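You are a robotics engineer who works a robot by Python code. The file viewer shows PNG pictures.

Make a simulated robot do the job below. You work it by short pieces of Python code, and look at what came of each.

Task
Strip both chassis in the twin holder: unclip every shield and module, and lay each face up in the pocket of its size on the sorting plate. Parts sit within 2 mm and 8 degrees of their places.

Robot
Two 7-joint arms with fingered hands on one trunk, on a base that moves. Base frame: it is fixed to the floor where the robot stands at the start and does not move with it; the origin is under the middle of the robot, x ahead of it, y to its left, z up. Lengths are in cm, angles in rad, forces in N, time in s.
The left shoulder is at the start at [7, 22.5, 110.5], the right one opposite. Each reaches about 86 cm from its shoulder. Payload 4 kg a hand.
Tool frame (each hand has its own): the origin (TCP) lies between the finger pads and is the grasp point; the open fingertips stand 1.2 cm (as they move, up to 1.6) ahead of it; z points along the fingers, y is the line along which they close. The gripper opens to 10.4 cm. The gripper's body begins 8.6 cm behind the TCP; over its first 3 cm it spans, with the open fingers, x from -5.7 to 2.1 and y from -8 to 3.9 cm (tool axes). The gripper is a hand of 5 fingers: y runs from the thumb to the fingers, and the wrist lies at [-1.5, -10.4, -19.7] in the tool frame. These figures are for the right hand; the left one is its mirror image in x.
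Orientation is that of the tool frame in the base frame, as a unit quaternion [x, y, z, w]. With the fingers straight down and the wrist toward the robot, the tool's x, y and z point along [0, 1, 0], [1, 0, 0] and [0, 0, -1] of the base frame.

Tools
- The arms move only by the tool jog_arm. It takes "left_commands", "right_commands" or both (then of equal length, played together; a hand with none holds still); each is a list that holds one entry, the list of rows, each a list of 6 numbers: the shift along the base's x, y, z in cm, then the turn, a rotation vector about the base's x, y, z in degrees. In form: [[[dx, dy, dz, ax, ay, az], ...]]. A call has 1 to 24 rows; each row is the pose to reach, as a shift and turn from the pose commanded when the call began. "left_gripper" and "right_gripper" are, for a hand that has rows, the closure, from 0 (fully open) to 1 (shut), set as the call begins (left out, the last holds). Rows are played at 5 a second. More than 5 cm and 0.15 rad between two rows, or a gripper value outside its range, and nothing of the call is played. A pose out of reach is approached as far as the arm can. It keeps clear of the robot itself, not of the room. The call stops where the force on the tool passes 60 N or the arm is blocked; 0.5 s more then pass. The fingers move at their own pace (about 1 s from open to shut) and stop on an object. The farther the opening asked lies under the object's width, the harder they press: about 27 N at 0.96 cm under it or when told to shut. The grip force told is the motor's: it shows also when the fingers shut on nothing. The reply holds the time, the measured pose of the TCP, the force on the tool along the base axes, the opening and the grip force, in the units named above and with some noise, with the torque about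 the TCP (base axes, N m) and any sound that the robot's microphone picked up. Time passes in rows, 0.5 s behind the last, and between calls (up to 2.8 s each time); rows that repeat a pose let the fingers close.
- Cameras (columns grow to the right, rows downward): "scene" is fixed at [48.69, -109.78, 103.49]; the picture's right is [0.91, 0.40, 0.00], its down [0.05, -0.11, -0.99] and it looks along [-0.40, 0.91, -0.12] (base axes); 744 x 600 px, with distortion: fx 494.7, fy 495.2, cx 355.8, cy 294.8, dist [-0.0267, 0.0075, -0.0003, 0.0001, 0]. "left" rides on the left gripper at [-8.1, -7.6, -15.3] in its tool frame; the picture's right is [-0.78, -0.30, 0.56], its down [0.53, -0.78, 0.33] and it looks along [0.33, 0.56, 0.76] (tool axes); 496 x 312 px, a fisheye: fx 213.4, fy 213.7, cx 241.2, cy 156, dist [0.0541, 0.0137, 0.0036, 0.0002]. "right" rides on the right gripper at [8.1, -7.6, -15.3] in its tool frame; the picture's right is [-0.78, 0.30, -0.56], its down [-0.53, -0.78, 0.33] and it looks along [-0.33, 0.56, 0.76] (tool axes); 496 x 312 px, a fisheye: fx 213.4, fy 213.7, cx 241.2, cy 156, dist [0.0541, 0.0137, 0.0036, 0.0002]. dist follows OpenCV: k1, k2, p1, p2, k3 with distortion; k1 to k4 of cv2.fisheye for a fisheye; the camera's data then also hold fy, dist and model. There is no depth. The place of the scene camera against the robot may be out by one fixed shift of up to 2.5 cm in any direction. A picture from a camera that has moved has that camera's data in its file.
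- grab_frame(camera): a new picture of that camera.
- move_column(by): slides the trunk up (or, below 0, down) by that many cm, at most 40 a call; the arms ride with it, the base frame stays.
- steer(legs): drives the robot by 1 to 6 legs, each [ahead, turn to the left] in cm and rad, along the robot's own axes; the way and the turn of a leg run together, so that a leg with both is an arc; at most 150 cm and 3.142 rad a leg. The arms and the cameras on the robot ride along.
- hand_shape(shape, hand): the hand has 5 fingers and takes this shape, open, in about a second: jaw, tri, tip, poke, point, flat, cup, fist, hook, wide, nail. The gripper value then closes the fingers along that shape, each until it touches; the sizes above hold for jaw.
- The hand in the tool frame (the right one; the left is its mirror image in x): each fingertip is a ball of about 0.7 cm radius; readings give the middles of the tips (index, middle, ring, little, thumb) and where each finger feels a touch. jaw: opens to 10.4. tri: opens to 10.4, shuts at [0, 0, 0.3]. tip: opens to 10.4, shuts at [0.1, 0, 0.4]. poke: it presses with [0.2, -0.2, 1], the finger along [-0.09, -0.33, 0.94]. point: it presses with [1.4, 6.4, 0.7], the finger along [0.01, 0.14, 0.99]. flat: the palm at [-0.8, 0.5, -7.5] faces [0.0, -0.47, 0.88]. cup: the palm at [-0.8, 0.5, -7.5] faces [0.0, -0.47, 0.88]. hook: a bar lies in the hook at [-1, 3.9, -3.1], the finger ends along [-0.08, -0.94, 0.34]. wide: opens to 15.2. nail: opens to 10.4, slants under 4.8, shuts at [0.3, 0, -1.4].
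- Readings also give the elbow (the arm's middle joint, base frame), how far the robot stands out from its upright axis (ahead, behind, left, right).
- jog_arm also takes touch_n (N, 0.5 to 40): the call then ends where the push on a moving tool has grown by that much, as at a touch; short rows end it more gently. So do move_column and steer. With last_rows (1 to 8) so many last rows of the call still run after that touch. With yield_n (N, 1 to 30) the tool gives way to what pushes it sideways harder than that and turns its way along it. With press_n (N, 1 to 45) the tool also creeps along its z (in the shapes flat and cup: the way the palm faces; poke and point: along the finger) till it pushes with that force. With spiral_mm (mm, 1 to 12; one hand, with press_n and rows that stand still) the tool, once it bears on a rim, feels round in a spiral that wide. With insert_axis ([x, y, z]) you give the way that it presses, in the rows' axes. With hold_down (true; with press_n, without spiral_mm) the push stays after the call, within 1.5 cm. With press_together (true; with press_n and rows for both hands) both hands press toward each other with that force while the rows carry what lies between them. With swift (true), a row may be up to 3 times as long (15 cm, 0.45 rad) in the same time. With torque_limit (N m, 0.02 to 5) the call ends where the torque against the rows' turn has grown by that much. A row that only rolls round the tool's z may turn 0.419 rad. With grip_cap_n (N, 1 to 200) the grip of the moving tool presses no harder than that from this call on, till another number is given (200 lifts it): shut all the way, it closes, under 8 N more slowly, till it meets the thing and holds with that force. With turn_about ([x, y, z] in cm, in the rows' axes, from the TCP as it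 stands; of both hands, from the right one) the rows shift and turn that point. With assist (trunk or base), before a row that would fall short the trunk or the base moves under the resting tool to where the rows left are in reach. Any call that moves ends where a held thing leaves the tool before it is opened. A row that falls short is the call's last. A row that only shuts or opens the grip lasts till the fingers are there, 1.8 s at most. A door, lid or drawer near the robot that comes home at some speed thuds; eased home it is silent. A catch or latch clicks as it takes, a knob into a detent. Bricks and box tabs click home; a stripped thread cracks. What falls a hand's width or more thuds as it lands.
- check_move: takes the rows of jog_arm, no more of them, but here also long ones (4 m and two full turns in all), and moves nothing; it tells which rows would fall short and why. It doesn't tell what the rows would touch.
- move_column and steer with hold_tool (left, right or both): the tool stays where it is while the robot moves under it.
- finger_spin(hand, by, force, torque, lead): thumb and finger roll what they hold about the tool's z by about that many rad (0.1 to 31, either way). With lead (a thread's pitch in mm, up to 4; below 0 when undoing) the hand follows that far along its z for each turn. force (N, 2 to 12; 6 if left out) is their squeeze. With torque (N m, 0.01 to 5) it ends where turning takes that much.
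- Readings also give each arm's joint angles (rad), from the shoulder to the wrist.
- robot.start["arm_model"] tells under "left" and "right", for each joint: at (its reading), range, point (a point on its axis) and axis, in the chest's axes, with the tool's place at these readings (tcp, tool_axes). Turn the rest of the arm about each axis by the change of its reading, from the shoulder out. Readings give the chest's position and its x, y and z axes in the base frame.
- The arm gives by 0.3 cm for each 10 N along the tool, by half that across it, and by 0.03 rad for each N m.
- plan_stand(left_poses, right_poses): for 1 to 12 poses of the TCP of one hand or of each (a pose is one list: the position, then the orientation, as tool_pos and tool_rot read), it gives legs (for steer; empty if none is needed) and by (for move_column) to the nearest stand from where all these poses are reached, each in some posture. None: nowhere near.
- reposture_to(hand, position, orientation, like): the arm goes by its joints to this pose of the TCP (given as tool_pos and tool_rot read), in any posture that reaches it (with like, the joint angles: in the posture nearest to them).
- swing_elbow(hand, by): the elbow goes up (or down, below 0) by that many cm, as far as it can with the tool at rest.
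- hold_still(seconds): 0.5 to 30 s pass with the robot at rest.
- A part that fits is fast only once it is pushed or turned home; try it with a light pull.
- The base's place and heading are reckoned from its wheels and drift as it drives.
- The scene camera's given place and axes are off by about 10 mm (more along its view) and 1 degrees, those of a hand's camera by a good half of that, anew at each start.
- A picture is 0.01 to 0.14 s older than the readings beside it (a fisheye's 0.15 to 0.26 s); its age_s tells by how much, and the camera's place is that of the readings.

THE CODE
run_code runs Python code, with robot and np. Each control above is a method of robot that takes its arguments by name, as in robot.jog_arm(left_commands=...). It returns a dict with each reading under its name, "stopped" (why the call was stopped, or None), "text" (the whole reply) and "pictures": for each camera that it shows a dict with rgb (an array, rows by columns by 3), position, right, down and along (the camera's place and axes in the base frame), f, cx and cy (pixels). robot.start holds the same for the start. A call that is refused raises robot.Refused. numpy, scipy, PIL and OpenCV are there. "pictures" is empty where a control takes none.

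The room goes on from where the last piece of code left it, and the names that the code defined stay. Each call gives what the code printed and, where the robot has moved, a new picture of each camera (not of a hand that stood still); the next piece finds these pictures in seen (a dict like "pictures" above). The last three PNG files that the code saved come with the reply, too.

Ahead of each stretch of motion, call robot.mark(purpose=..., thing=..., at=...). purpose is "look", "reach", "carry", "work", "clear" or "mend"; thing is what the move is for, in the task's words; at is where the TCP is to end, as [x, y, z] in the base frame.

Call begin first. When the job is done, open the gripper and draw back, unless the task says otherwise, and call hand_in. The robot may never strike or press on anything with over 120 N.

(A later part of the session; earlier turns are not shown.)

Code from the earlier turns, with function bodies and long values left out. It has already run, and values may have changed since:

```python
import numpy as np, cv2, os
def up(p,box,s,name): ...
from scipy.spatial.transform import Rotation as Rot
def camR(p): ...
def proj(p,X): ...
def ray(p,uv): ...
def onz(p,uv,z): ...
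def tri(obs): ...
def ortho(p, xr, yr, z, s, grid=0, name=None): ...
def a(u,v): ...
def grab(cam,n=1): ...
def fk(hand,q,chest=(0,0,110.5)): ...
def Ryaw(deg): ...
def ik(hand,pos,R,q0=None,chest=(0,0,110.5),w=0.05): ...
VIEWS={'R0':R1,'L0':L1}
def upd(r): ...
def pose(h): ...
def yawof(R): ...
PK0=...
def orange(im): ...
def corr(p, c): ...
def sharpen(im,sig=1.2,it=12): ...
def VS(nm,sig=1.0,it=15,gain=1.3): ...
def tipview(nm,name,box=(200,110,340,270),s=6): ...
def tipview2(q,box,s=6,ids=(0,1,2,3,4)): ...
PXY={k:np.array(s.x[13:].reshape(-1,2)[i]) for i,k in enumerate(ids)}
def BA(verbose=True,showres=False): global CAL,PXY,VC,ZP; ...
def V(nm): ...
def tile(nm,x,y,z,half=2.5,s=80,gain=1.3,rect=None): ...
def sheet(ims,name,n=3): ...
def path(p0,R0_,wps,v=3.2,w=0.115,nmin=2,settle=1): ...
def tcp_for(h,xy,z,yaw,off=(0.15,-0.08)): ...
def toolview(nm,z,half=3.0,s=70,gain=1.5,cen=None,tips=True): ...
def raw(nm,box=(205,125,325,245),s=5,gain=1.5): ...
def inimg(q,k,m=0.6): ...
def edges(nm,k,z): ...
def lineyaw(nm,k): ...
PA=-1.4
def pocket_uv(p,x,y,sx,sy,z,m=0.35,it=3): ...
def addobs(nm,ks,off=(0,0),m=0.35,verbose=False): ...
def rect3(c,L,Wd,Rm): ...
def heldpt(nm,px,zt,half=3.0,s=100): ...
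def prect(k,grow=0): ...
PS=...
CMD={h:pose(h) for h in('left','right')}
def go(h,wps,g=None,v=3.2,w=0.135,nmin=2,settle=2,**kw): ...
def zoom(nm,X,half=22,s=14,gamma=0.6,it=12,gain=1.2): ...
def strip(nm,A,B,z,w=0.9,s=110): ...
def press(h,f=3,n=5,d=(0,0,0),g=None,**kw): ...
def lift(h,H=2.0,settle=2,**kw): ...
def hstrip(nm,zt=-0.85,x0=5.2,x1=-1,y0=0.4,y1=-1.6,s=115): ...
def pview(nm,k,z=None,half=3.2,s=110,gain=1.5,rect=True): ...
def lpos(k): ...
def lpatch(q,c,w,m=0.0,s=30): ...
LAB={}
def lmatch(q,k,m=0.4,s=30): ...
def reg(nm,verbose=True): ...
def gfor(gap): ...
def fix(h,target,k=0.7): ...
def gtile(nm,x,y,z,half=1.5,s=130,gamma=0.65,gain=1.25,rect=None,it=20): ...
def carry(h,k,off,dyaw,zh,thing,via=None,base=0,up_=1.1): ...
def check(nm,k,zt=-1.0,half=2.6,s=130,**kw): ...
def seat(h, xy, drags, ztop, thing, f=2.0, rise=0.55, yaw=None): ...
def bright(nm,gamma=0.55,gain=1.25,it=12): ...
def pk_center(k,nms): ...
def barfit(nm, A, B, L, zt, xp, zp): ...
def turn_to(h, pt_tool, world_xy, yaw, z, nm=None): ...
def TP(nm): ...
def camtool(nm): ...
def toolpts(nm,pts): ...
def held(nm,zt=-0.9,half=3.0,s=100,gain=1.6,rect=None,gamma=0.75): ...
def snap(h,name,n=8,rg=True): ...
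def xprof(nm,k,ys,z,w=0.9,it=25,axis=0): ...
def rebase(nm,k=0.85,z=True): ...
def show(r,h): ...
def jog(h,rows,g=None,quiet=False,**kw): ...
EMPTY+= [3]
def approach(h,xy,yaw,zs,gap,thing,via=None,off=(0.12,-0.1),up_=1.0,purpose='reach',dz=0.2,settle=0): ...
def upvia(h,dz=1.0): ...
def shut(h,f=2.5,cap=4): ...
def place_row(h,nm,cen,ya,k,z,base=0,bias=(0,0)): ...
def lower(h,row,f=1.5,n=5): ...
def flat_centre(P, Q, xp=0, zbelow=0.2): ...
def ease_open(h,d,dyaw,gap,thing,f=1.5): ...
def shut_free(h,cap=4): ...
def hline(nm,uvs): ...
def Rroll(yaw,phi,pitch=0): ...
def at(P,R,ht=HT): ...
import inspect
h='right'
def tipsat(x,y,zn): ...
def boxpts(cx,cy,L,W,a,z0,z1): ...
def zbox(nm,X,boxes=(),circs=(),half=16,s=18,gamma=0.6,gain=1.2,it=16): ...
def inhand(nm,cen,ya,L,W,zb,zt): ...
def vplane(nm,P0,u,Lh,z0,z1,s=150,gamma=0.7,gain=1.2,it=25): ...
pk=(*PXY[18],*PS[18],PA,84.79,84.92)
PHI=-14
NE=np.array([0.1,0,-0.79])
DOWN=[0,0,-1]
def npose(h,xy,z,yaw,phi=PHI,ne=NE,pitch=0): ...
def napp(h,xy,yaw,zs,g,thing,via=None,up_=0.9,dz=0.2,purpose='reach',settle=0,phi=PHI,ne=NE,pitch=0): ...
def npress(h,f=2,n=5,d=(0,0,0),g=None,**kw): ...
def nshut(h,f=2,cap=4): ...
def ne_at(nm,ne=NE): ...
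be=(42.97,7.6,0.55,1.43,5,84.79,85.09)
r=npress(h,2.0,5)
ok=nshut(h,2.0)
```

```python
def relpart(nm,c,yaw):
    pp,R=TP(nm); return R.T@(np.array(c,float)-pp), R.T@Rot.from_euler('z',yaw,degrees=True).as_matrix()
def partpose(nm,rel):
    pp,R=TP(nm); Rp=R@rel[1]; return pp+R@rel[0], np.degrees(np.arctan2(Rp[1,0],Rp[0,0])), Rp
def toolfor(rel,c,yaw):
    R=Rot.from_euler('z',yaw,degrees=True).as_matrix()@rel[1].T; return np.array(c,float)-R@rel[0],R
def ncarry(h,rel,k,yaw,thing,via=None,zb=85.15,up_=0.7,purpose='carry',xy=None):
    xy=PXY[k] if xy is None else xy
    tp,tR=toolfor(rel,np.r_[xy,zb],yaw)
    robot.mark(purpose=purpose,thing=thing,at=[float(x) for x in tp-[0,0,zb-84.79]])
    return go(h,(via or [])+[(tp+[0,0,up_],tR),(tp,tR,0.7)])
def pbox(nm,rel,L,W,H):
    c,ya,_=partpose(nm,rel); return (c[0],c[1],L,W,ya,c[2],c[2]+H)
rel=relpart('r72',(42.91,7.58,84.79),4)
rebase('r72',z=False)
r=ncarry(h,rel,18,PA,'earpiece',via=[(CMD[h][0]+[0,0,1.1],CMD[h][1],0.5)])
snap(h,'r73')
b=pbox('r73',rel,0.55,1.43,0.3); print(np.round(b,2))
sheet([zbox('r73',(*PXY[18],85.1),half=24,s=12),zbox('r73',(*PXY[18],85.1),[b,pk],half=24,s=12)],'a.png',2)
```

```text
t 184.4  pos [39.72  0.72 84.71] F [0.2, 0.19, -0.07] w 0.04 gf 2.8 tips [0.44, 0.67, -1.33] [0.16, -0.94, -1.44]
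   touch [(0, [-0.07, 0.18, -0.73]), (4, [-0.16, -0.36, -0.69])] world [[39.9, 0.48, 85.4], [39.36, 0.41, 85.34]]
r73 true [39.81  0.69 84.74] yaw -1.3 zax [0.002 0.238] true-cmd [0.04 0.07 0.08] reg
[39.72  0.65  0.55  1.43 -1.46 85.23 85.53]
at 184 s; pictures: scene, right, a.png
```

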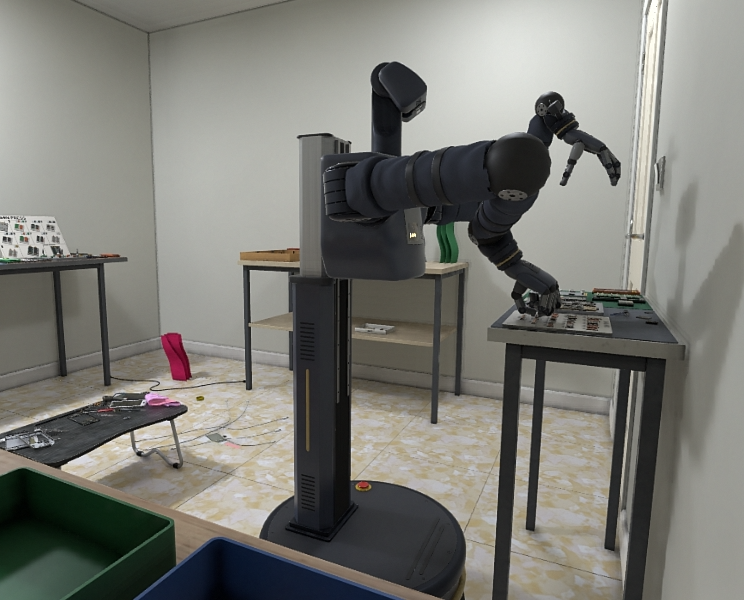

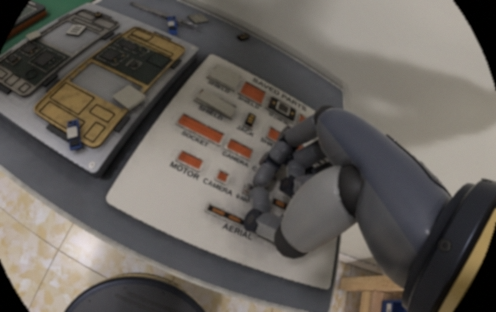

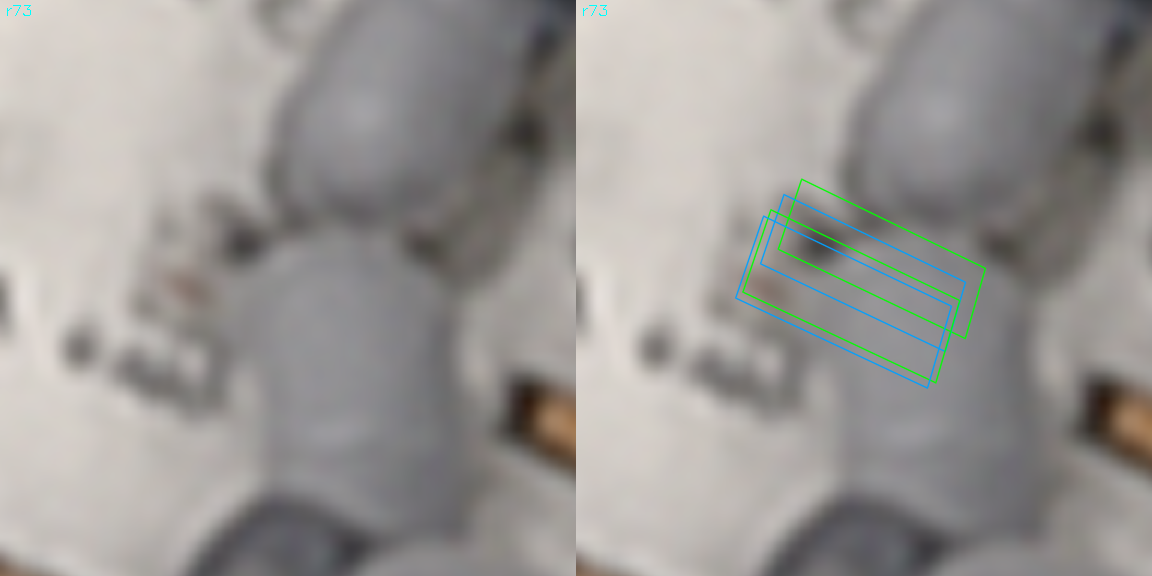

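```python
def nlower(h,row,f=1.5,n=5):
    row=np.array(row,float); jog(h,[row*[1,1,.4,1,1,1],row],quiet=True); return npress(h,f,n)
r=nlower(h,[0.0,-0.07,-0.33,0,0,0])
snap(h,'r74'); print(ne_at('r74'), np.round(pbox('r74',rel,0.55,1.43,0.3),2))
b=(*PXY[18],0.55,1.43,PA,84.79,85.09)
sheet([zbox('r74',(*PXY[18],85.1),half=24,s=12),zbox('r74',(*PXY[18],85.1),[b],half=24,s=12)],'a.png',2)
```

```text
t 186.3  pos [39.7   0.81 84.45] F [0.65, -0.01, 0.84] w 0.05 gf 3.2 tips [0.44, 0.67, -1.33] [0.23, -0.97, -1.47]
   touch [(0, [-0.1, 0.18, -0.68]), (4, [-0.15, -0.4, -0.72])] world [[39.88, 0.55, 85.09], [39.3, 0.5, 85.12]]
r74 true [39.77  0.61 84.4 ] yaw -1.3 zax [0.003 0.237] true-cmd [-0.    0.07 -0.  ] reg
[39.77  0.52 85.19] [39.68  0.58  0.55  1.43 -1.48 84.89 85.19]
at 186 s; pictures: scene, right, a.png
```

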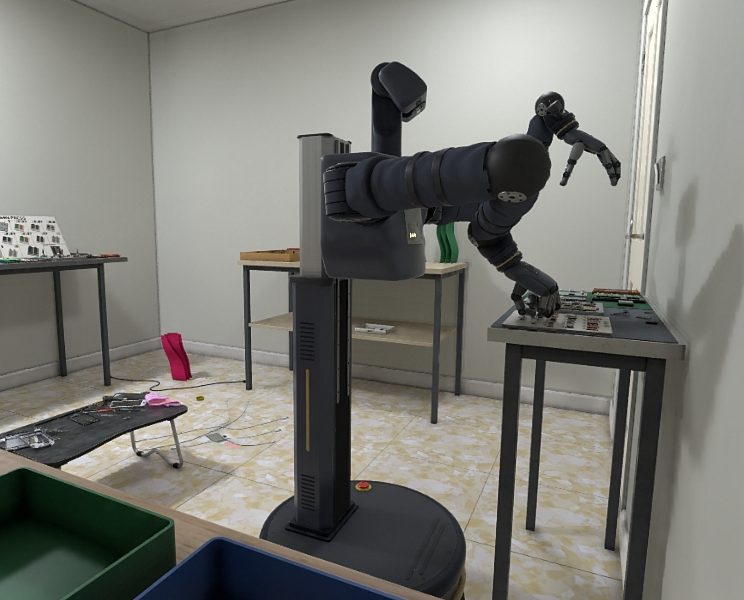

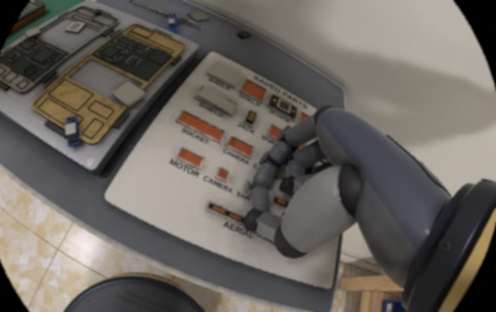

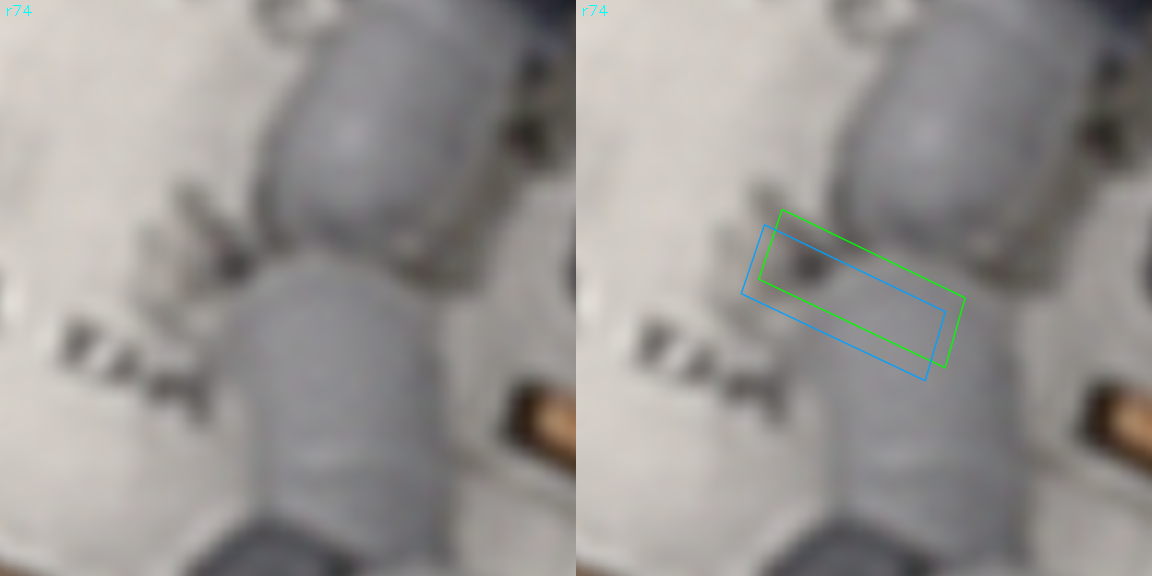

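```python
robot.mark(purpose='work',thing='earpiece',at=[39.83,0.58,84.27])
row=np.array([0.07,-0.04,0,0,0,0])
r=jog(h,[row*.5]+[row]*4,press_n=1.5,insert_axis=DOWN)
snap(h,'r75'); print(ne_at('r75'), np.round(pbox('r75',rel,0.55,1.43,0.3),2))
sheet([zbox('r75',(*PXY[18],85.1),half=24,s=12),zbox('r75',(*PXY[18],85.1),[b],half=24,s=12)],'a.png',2)
```

```text
t 187.5  pos [39.9   0.73 84.41] F [-0.29, 0.28, 0.15] w 0.04 gf 2.9 tips [0.44, 0.67, -1.33] [0.23, -0.97, -1.47]
   touch [(0, [-0.1, 0.22, -0.68]), (4, [-0.13, -0.48, -0.72])] world [[40.12, 0.47, 85.05], [39.42, 0.44, 85.08]]
r75 true [39.78  0.53 84.36] yaw -1.3 zax [0.003 0.236] true-cmd [-0.06  0.03 -0.05] reg
[39.78  0.44 85.15] [39.69  0.5   0.55  1.43 -1.5  84.85 85.15]
at 188 s; pictures: scene, a.png
```

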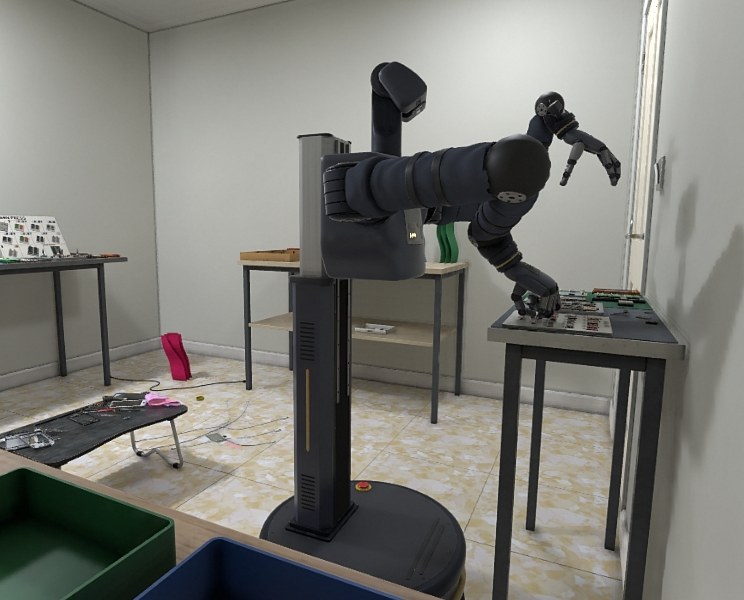

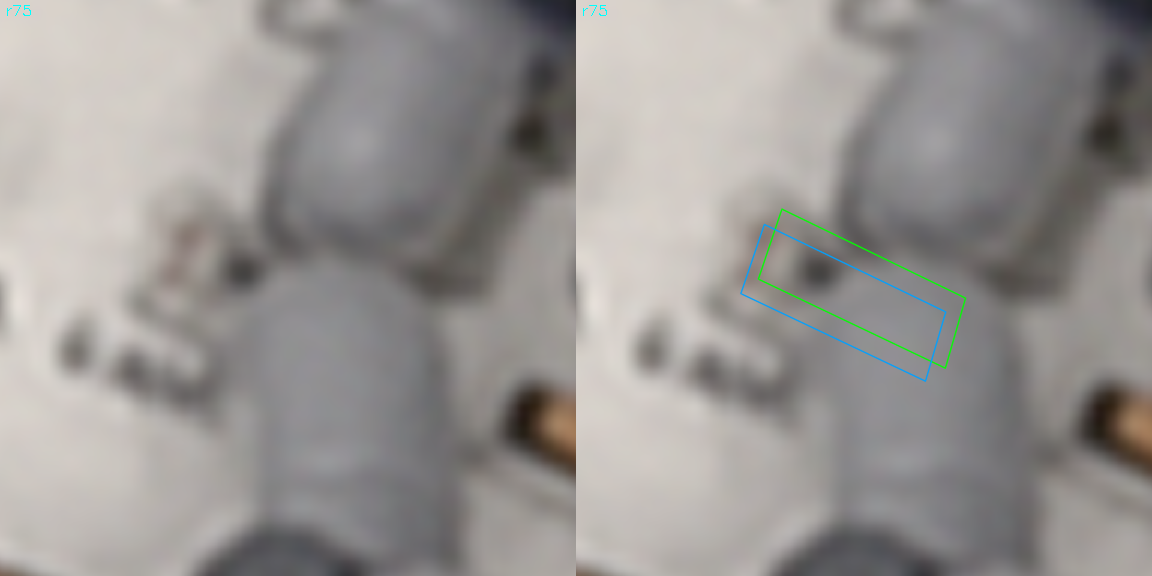

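```python
jog(h,[[0,0.05,-0.1,0,0,0]]*1,quiet=True)
r=npress(h,2.0,4)
snap(h,'r76'); print(ne_at('r76'), np.round(pbox('r76',rel,0.55,1.43,0.3),2))
sheet([zbox('r76',(*PXY[18],85.1),half=24,s=12),zbox('r76',(*PXY[18],85.1),[b],half=24,s=12)],'a.png',2)
```

```text
t 188.8  pos [39.89  0.73 84.39] F [-0.07, -0.37, 2.34] w 0.04 gf 3.9 tips [0.44, 0.67, -1.33] [0.29, -0.97, -1.44]
   touch [(0, [-0.15, 0.22, -0.72]), (4, [-0.23, -0.34, -0.74])] world [[40.1, 0.41, 85.05], [39.54, 0.34, 85.05]]
r76 true [39.76  0.53 84.34] yaw -1.3 zax [0.003 0.236] true-cmd [-0.08 -0.03  0.01] reg
[39.76  0.44 85.13] [39.67  0.5   0.55  1.43 -1.5  84.83 85.13]
at 189 s; pictures: scene, a.png
```

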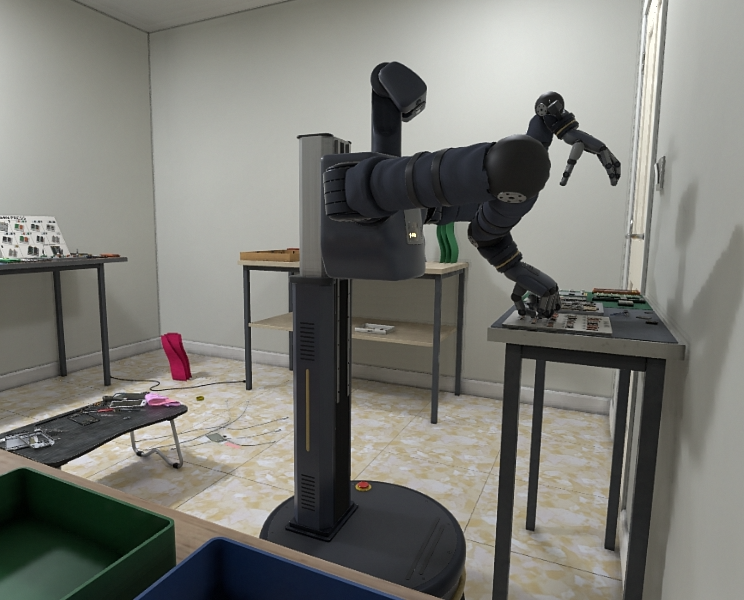

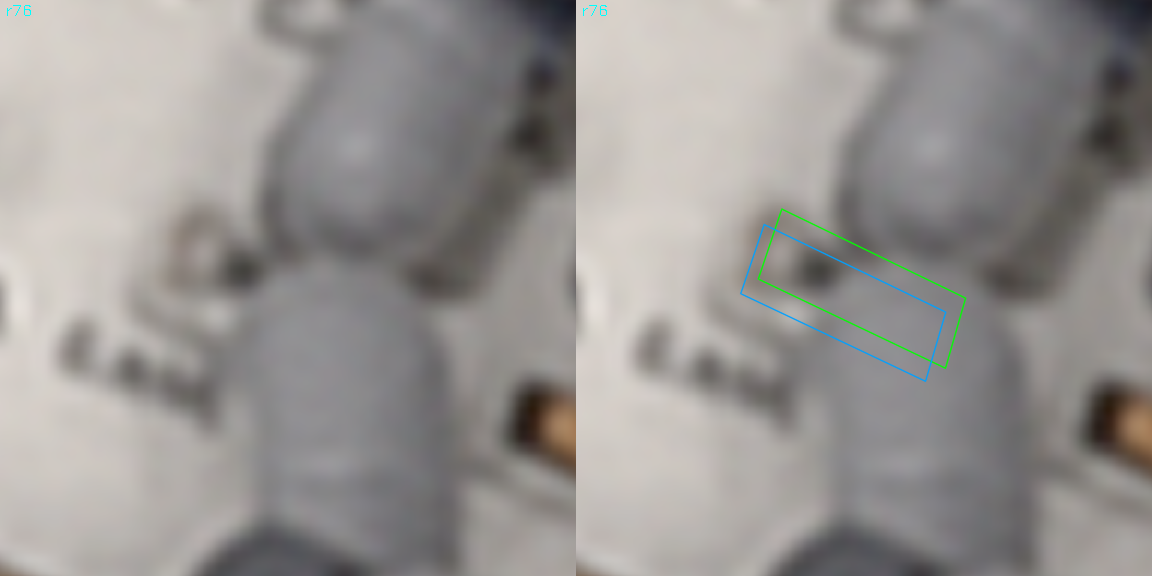

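```python
robot.mark(purpose='clear',thing='earpiece',at=[float(x) for x in CMD[h][0]+[0,0,.5]])
r=jog(h,[[0,0,0,0,0,0],[0,0,0,0,0,0],[0,0,.25,0,0,0],[0,0,.4,0,0,0],[0,0,.4,0,0,0]],g=gfor(2.2))
snap(h,'r77')
sheet([zbox('r77',(*PXY[18],85.1),half=24,s=12),zbox('r77',(*PXY[18],85.1),[b],half=24,s=12)],'a.png',2)
```

```text
t 190.8  pos [39.88  0.72 84.65] F [0.4, 0.5, -0.1] w 2.12 gf 0.0 tips [0.14, 1.77, -1.28] [0.26, -1.85, -1.51]
r77 true [39.76  0.54 84.65] yaw -1.4 zax [0.001 0.236] true-cmd [-0.08 -0.02 -0.08] reg
at 191 s; pictures: scene, right, a.png
```

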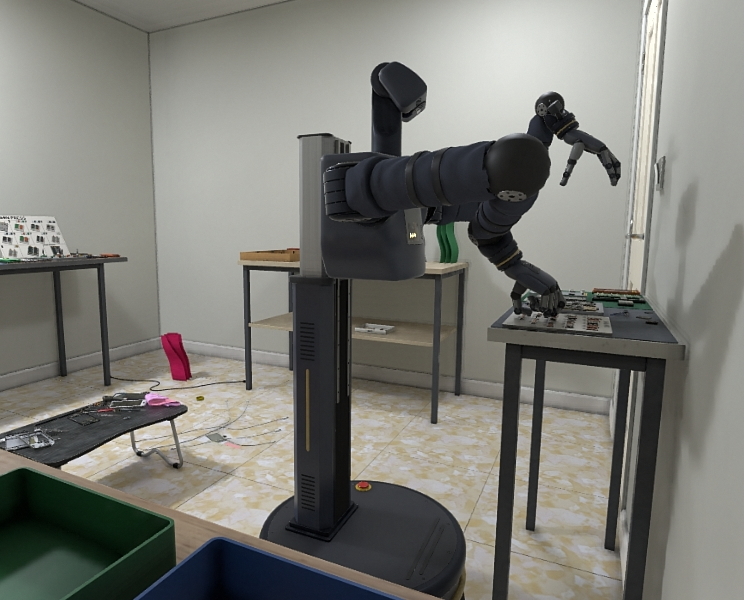

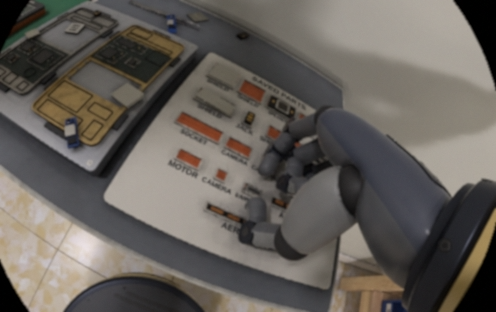

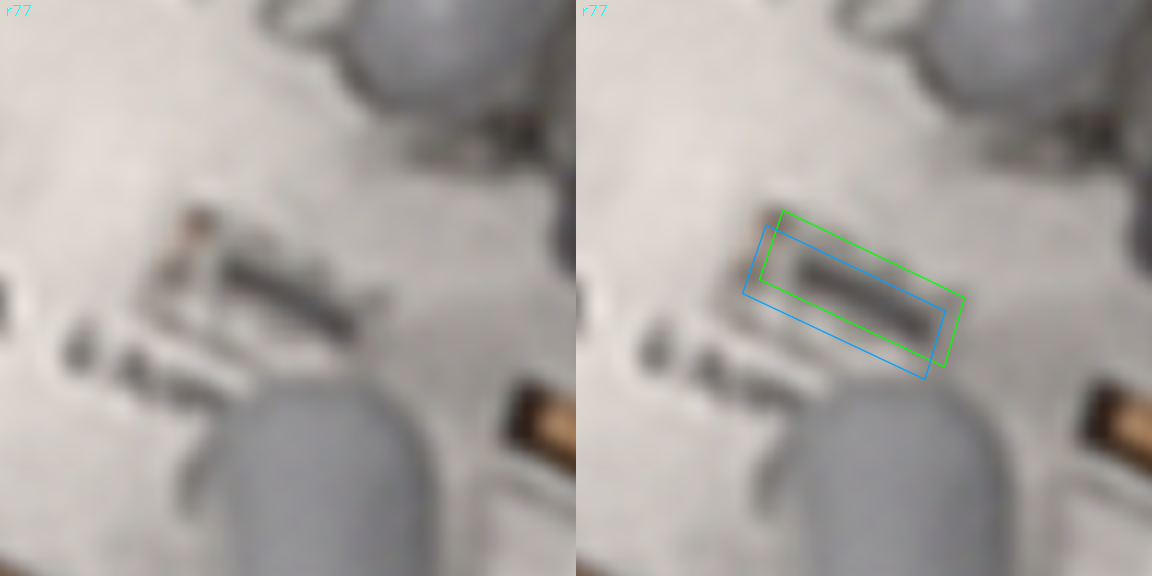

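```python
EMPTY.remove(18)
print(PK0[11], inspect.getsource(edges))
c11=pk_center(11,['r73','r74','r75','r76','r77'])
c15=pk_center(15,['r56','r57','r58','r59'])
print(c11,c15,PXY[15])
ortho(bright('r66',0.7,1.3),(33,57),(9,32),85.6,45,1,'a.png')
ortho(bright('r72',0.7,1.3),(33,57),(9,32),85.6,45,1,'b.png')
```

```text
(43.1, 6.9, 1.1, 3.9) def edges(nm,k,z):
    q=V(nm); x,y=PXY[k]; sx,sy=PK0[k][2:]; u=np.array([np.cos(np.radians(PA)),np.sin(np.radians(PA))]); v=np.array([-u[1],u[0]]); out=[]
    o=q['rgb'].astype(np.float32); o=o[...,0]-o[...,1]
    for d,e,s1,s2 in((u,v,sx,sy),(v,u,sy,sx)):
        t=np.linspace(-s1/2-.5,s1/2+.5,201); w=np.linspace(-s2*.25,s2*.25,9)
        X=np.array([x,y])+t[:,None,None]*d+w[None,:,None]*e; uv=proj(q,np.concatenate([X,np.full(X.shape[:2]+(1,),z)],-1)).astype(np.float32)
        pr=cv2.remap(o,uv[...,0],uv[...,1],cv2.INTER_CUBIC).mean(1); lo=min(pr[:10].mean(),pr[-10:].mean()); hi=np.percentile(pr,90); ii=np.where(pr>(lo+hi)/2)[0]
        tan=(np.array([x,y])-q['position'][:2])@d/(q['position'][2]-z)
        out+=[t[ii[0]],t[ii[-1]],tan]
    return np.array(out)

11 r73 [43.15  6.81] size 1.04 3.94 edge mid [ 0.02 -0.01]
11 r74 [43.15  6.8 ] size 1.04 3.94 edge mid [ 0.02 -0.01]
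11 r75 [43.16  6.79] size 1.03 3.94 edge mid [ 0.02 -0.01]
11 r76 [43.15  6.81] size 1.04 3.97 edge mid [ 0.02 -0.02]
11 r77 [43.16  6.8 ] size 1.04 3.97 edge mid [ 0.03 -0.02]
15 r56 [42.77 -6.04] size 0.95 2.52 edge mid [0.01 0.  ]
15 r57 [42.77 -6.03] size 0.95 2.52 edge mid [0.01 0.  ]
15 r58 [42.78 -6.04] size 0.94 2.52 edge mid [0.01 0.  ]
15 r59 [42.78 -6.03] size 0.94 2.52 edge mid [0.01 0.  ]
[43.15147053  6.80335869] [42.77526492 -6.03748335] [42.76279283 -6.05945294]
at 191 s; pictures: a.png, b.png
```

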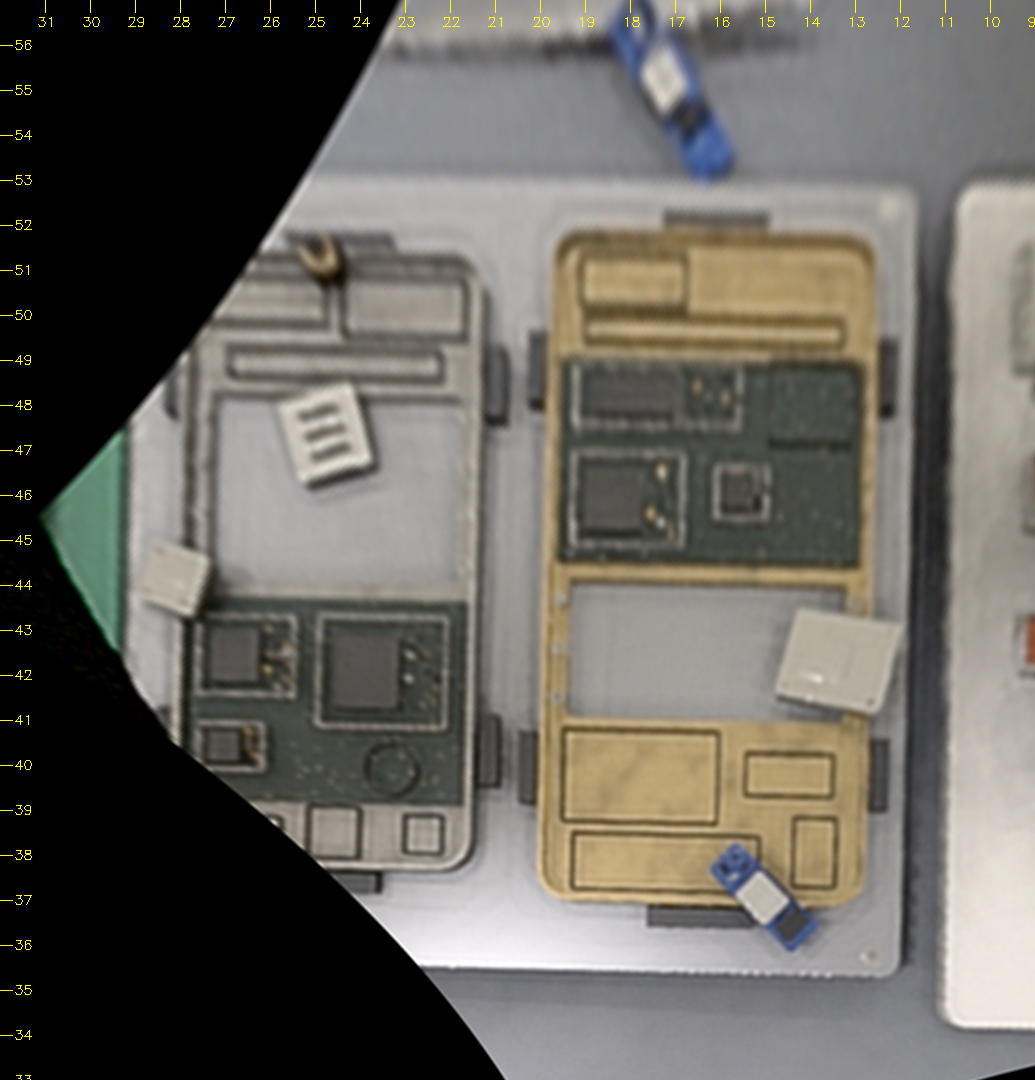

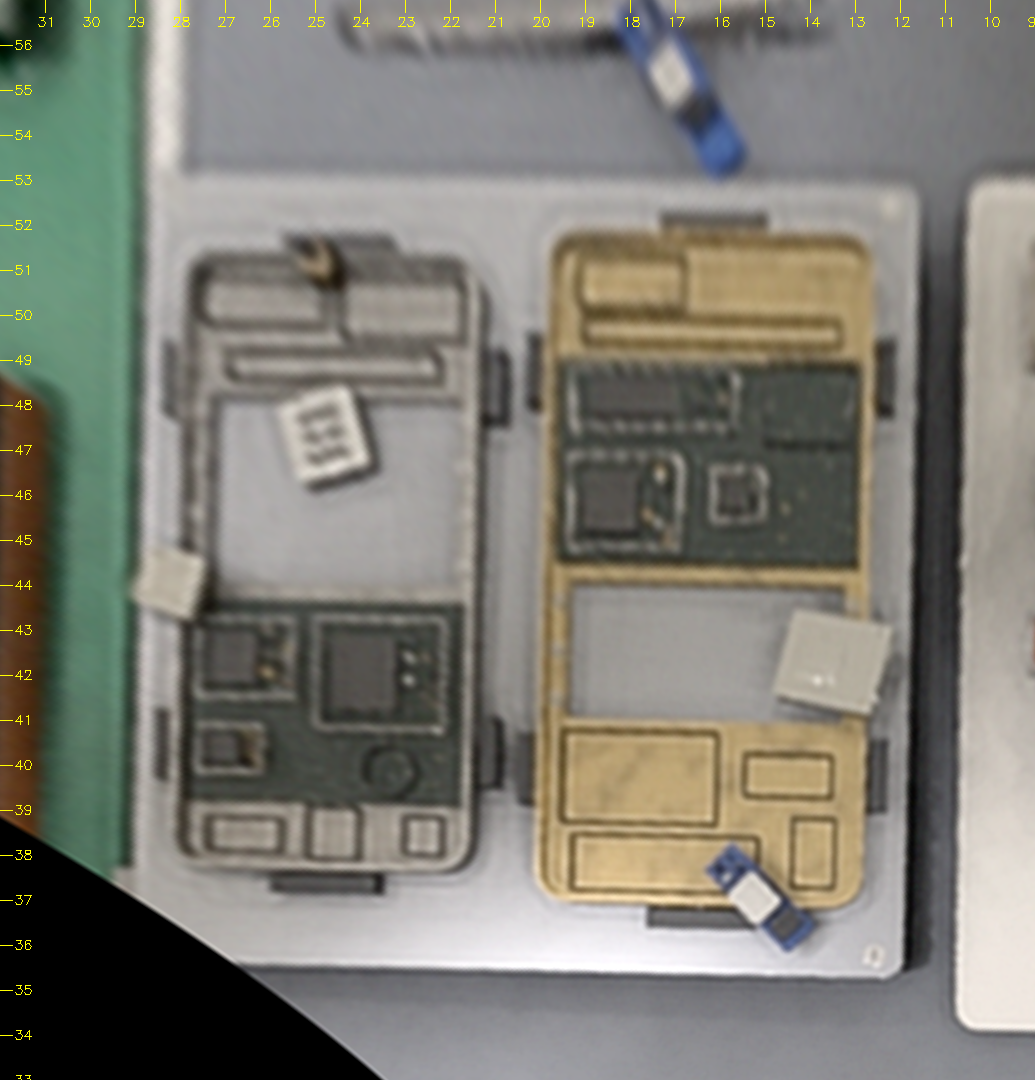

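```python
PXY[11]=np.array([43.14,6.80]); PS[11]=(1.05,3.96); 
if 11 not in EMPTY: EMPTY.append(11)
PK0[11]=(43.14,6.8,1.1,4.0)
PS[15]=(0.95,2.53); PXY[15]=np.array([42.77,-6.045])
def seenby(X,n=30,after=0):
    X=np.array(X,float); c=[]
    for nm in VIEWS:
        if nm[0]=='r' and int(nm[1:])<after: continue
        q=V(nm); d=X-q['position']; uv=proj(q,X)
        if not(8<uv[0]<488 and 8<uv[1]<304 and np.hypot(uv[0]-241,uv[1]-156)<255): continue
        c.append((round(float(np.linalg.norm(d)),1),nm,np.round(uv).tolist(),int(np.degrees(np.arctan2(-d[1],-d[0]))),int(np.degrees(np.arcsin(-d[2]/np.linalg.norm(d)))),nm in VC))
    c.sort(key=lambda x:x[0])
    for e in c[:n]: print(*e)
seenby((42.3,13.3,85.8),45)
```

```text
12.6 r8 [139.0, 280.0] 60 76 True
12.6 r22 [156.0, 203.0] 148 74 True
12.6 r23 [157.0, 204.0] 147 74 True
12.7 r24 [159.0, 206.0] 144 74 True
12.9 r21 [156.0, 203.0] 148 74 True
13.0 r38 [11.0, 204.0] -79 67 True
13.1 r37 [12.0, 204.0] -80 67 True
13.2 r36 [12.0, 202.0] -80 67 True
13.3 r7 [138.0, 286.0] 54 75 True
13.4 r13 [124.0, 160.0] -117 70 True
13.5 r35 [17.0, 197.0] -83 68 True
13.8 r14 [104.0, 114.0] -89 60 False
14.0 r12 [118.0, 169.0] -115 73 True
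14.4 r64 [194.0, 157.0] 159 59 True
14.4 r66 [195.0, 154.0] 160 58 True
14.4 r67 [199.0, 155.0] 159 57 True
14.4 r68 [198.0, 153.0] 160 57 True
15.0 r65 [199.0, 149.0] 160 57 True
15.4 r15 [105.0, 129.0] -90 64 True
15.5 r9 [133.0, 272.0] 60 78 True
15.5 r11 [131.0, 286.0] 52 76 True
15.8 r71 [191.0, 154.0] -169 60 True
15.8 r72 [191.0, 154.0] -169 60 True
16.0 r70 [192.0, 157.0] -170 61 True
16.9 r69 [133.0, 69.0] -156 48 True
17.9 r31 [66.0, 38.0] -137 42 True
18.0 r30 [66.0, 39.0] -137 43 True
18.3 r32 [153.0, 51.0] -160 42 True
18.4 r17 [140.0, 41.0] -157 41 True
18.5 r16 [129.0, 52.0] -157 44 True
18.5 r33 [156.0, 48.0] -161 41 True
18.9 r27 [67.0, 51.0] -136 45 True
19.0 r74 [130.0, 93.0] -143 47 True
19.0 r75 [129.0, 92.0] -142 47 True
19.0 r76 [129.0, 92.0] -142 46 True
19.1 r29 [91.0, 28.0] -137 40 True
19.2 r18 [49.0, 81.0] -138 51 True
19.2 r73 [130.0, 96.0] -143 48 True
19.2 r77 [129.0, 94.0] -142 47 True
19.6 r28 [96.0, 32.0] -137 41 True
20.4 r34 [253.0, 87.0] -169 35 False
21.3 r4 [269.0, 102.0] -103 34 False
21.3 r5 [269.0, 102.0] -103 34 True
21.6 r45 [246.0, 75.0] -104 34 True
21.7 r46 [247.0, 74.0] -104 33 True
at 191 s; pictures: none, as the robot has not moved
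```

```python
nms=['r8','r22','r13','r66','r72','r15']
def gt(nm,x,y,z,half=2,s=120,gamma=0.8,gain=1.25,**k):
    im=gtile(nm,x,y,z,half,s,gamma,gain,**k)
    return im
sheet([gt(nm,42.3,13.3,85.8) for nm in nms],'a.png',3)
```

```text
at 191 s; pictures: a.png
```

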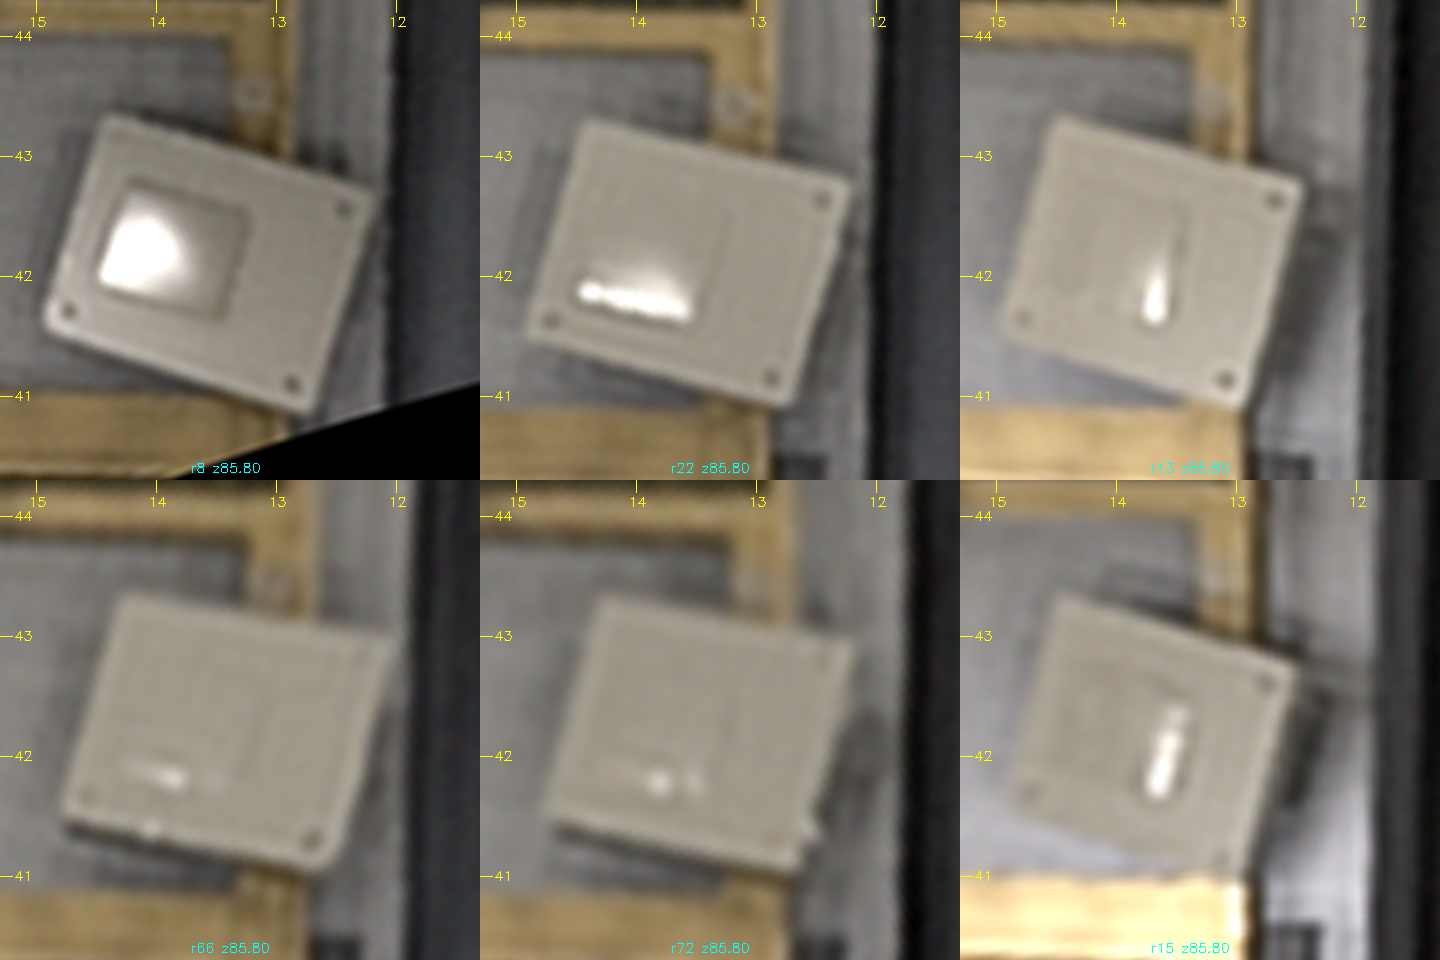

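```python
def trit(obs,x,y,z,half=2,s=120,name=''):
    o=[]
    for nm,px,py in obs:
        P=np.array([x+half-py/s,y+half-px/s,z]); q=V(nm); o.append((q,proj(q,P)))
    X,res=tri(o); print(name,X.round(2),'res',np.abs(np.array(res)).max()); return X
a=(42.3,13.3,85.8)
A=trit([('r8',343,209),('r22',342,200),('r13',315,200),('r15',306,202)],*a,name='dotA')
B=trit([('r8',292,384),('r22',291,378),('r13',266,380),('r66',311,359),('r15',261,380)],*a,name='dotB')
C=trit([('r8',69,311),('r22',71,320),('r13',62,319),('r66',86,317),('r15',67,313)],*a,name='dotC')
D=trit([('r8',105,112),('r22',103,118),('r13',95,115),('r66',118,115),('r72',120,115),('r15',97,114)],*a,name='corner TL')
E=trit([('r8',378,190),('r22',373,180),('r13',345,182),('r66',398,158),('r72',378,165),('r15',338,185)],*a,name='corner TR')
F=trit([('r8',312,416),('r22',308,408),('r13',283,410),('r66',330,385),('r72',318,383)],*a,name='corner BR')
G=trit([('r8',43,325),('r22',45,333),('r13',38,335),('r66',60,333),('r72',62,333)],*a,name='corner BL')
trit([('r8',253,94),('r22',257,103),('r13',252,108),('r66',268,107),('r15',252,98)],*a,name='screw')
print(np.linalg.norm(D-E),np.linalg.norm(G-F),np.linalg.norm(D-G),np.linalg.norm(E-F))
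n=np.cross(B-A,C-B); n/=np.linalg.norm(n); print(n, np.degrees(np.arccos(abs(n[2]))))
print((D+E+F+G)/4)
print(pk_center(2,['r69','r73','r77']),pk_center(4,['r1','r3']) if 0 else '', PS[2],PS[4])
```

```text
dotA [42.57 12.56 86.2 ] res 0.9
dotB [41.13 12.92 86.2 ] res 1.4
dotC [41.66 14.7  85.86] res 1.3
corner TL [43.32 14.4  85.88] res 1.2
corner TR [42.7  12.24 86.25] res 1.4
corner BR [40.89 12.74 86.23] res 1.7
corner BL [41.54 14.88 85.8 ] res 1.5
screw [43.45 13.16 85.81] res 1.4
2.277027756919862 2.276211057487972 1.8513853767436346 1.8847707906305498
[-0.04685257 -0.17487683 -0.98347493] 10.430598209520461
[42.11135941 13.56692841 86.03962087]
2 r69 [50.77  3.69] size 1.98 2.52 edge mid [-0.05  0.  ]
2 r73 [50.77  3.72] size 2.00 2.54 edge mid [-0.04  0.03]
2 r77 [50.79  3.71] size 2.00 2.56 edge mid [-0.02  0.02]
[50.77394555  3.70761333]  (2.2, 2.55) (1.9, 2.25)
at 191 s; pictures: none, as the robot has not moved
```

```python
rebase('r77')
p,R=CMD[h]
r=napp(h,(42.08,13.48),-15,85.81,gfor(2.4),'shield',via=[(p+[0.3,2.5,1.6],R)],dz=0.35,up_=0.7,settle=2,phi=-8)
snap(h,'r78'); print(ne_at('r78')); show(r,h)
def zpoly(nm,X,polys,half=24,s=12,gamma=0.6,gain=1.2,it=16):
    im=zoom(nm,X,half,s,gamma,it,gain); q=V(nm); uv0=proj(q,np.array(X,float))
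    f=lambda P:((proj(q,np.array(P,float))-uv0+half)*s*16).astype(np.int32)
    for pl in polys: cv2.polylines(im,[np.array([f(p) for p in pl])],True,(0,255,0),1,cv2.LINE_AA,4)
    return im
SH4=[D,E,F,G]
sheet([zpoly('r78',(42.1,13.5,86),[],half=36,s=8),zpoly('r78',(42.1,13.5,86),[SH4],half=36,s=8)],'a.png',2)
```

```text
r78 true [42.22 13.68 85.55] yaw -14.7 zax [0.038 0.134] true-cmd [0.14 0.19 0.19] reg
[42.22 13.67 86.35]
t 192.7  pos [42.21 13.67 85.44] F [-0.36, -0.45, 0.18] w 2.1 gf 0.1 tips [0.14, 1.77, -1.28] [0.26, -1.85, -1.51]
at 193 s; pictures: scene, right, a.png
```

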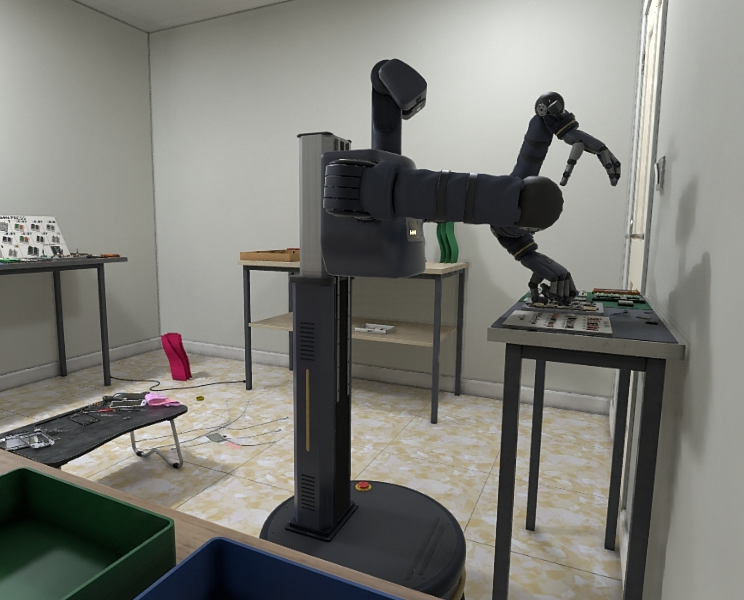

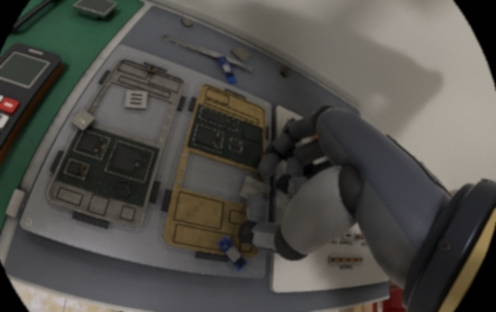

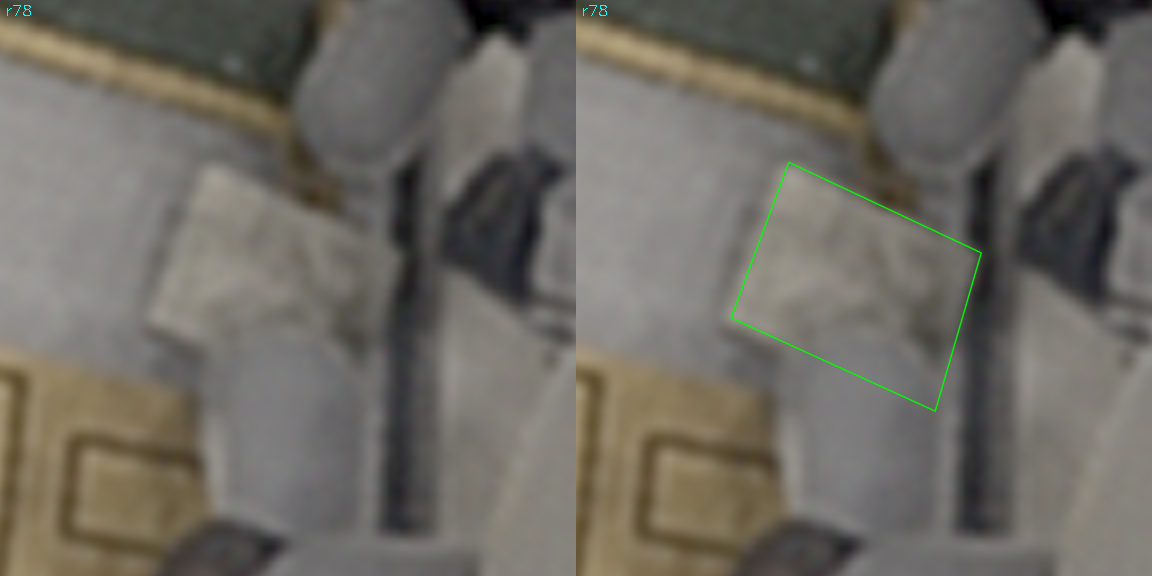

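```python
jog(h,[[-0.08,-0.17,-0.2,0,0,0],[-0.08,-0.17,-0.33,0,0,0]],quiet=True)
r=npress(h,2.0,5)
snap(h,'r79'); print(ne_at('r79'))
sheet([zpoly('r79',(42.1,13.5,86),[],half=36,s=8),zpoly('r79',(42.1,13.5,86),[SH4],half=36,s=8)],'a.png',2)
```

```text
t 194.8  pos [41.95 13.5  85.07] F [-0.17, 0.07, 2.31] w 2.09 gf 0.0 tips [0.3, 1.74, -1.4] [0.13, -1.91, -1.44]
   touch [(0, [0.14, 1.72, -0.74])] world [[43.62, 13.1, 85.83]]
reg: too few {8: [-0.0, 0.25]}
r79 true [42.09 13.54 84.93] yaw -14.7 zax [0.039 0.137] true-cmd [ 0.09  0.22 -0.08] NO REG
[42.09 13.53 85.73]
at 195 s; pictures: scene, right, a.png
```

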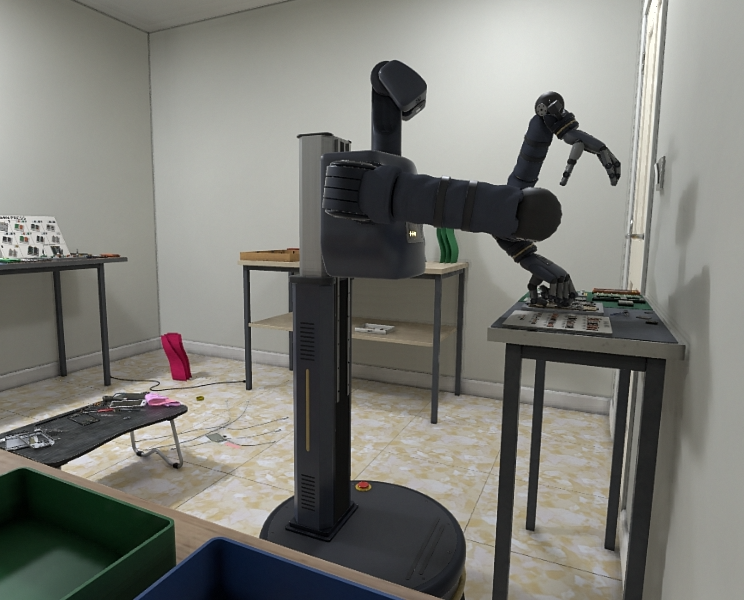

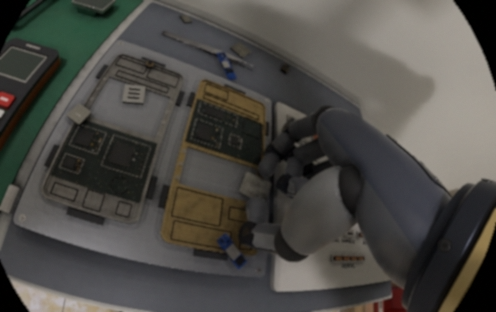

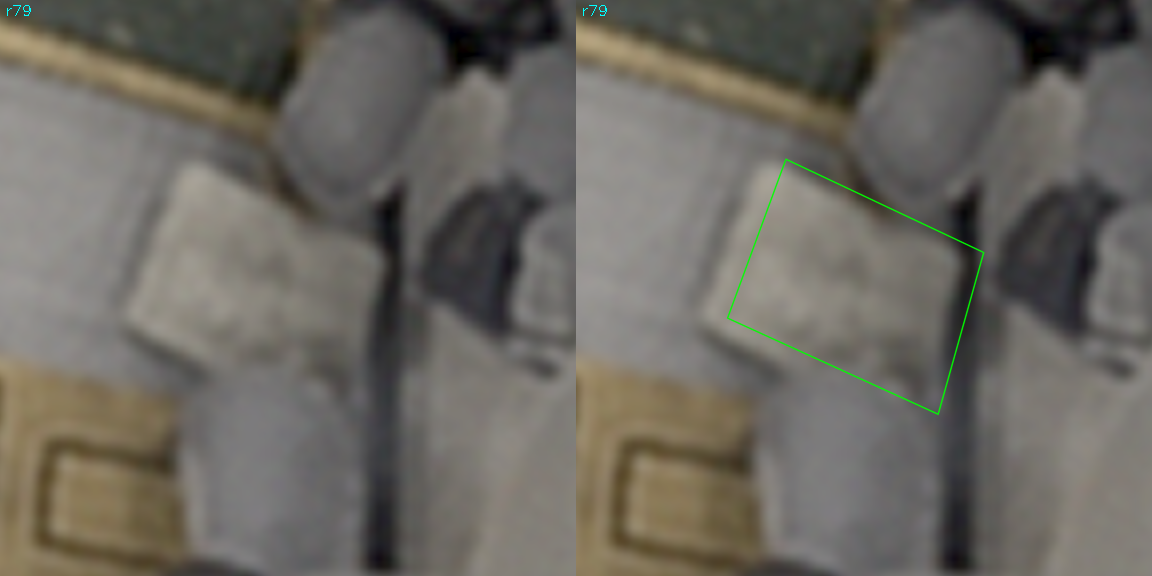

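```python
ok=nshut(h,2.0); print(ok)
snap(h,'r80')
print({k:(np.round(v[0],1),v[1].shape if hasattr(v[1],'shape') else v[1],len(v)) for k,v in list(LAB.items())[:3]})
sheet([zpoly('r80',(42.1,13.5,86),[],half=36,s=8),zpoly('r80',(42.1,13.5,86),[SH4],half=36,s=8)],'a.png',2)
```

```text
t 196.1  pos [41.95 13.54 85.1 ] F [-0.07, -0.02, 1.1] w 1.33 gf 2.8 tips [0.29, 1.3, -1.24] [0.35, -1.61, -1.51]
   touch [(0, [-0.07, 0.99, -0.76]), (4, [-0.08, -1.08, -0.68])] world [[42.86, 13.12, 85.85], [40.86, 13.65, 85.76]]
True
reg: too few {}
r80 true [42.09 13.59 84.96] yaw -14.7 zax [0.037 0.137] true-cmd [ 0.08  0.27 -0.08] NO REG
{1: (array([49.1,  7.3]), (24, 78), 2), 2: (array([49. ,  3.7]), (24, 78), 2), 5: (array([48.8, -6.6]), (24, 42), 2)}
at 196 s; pictures: scene, right, a.png
```

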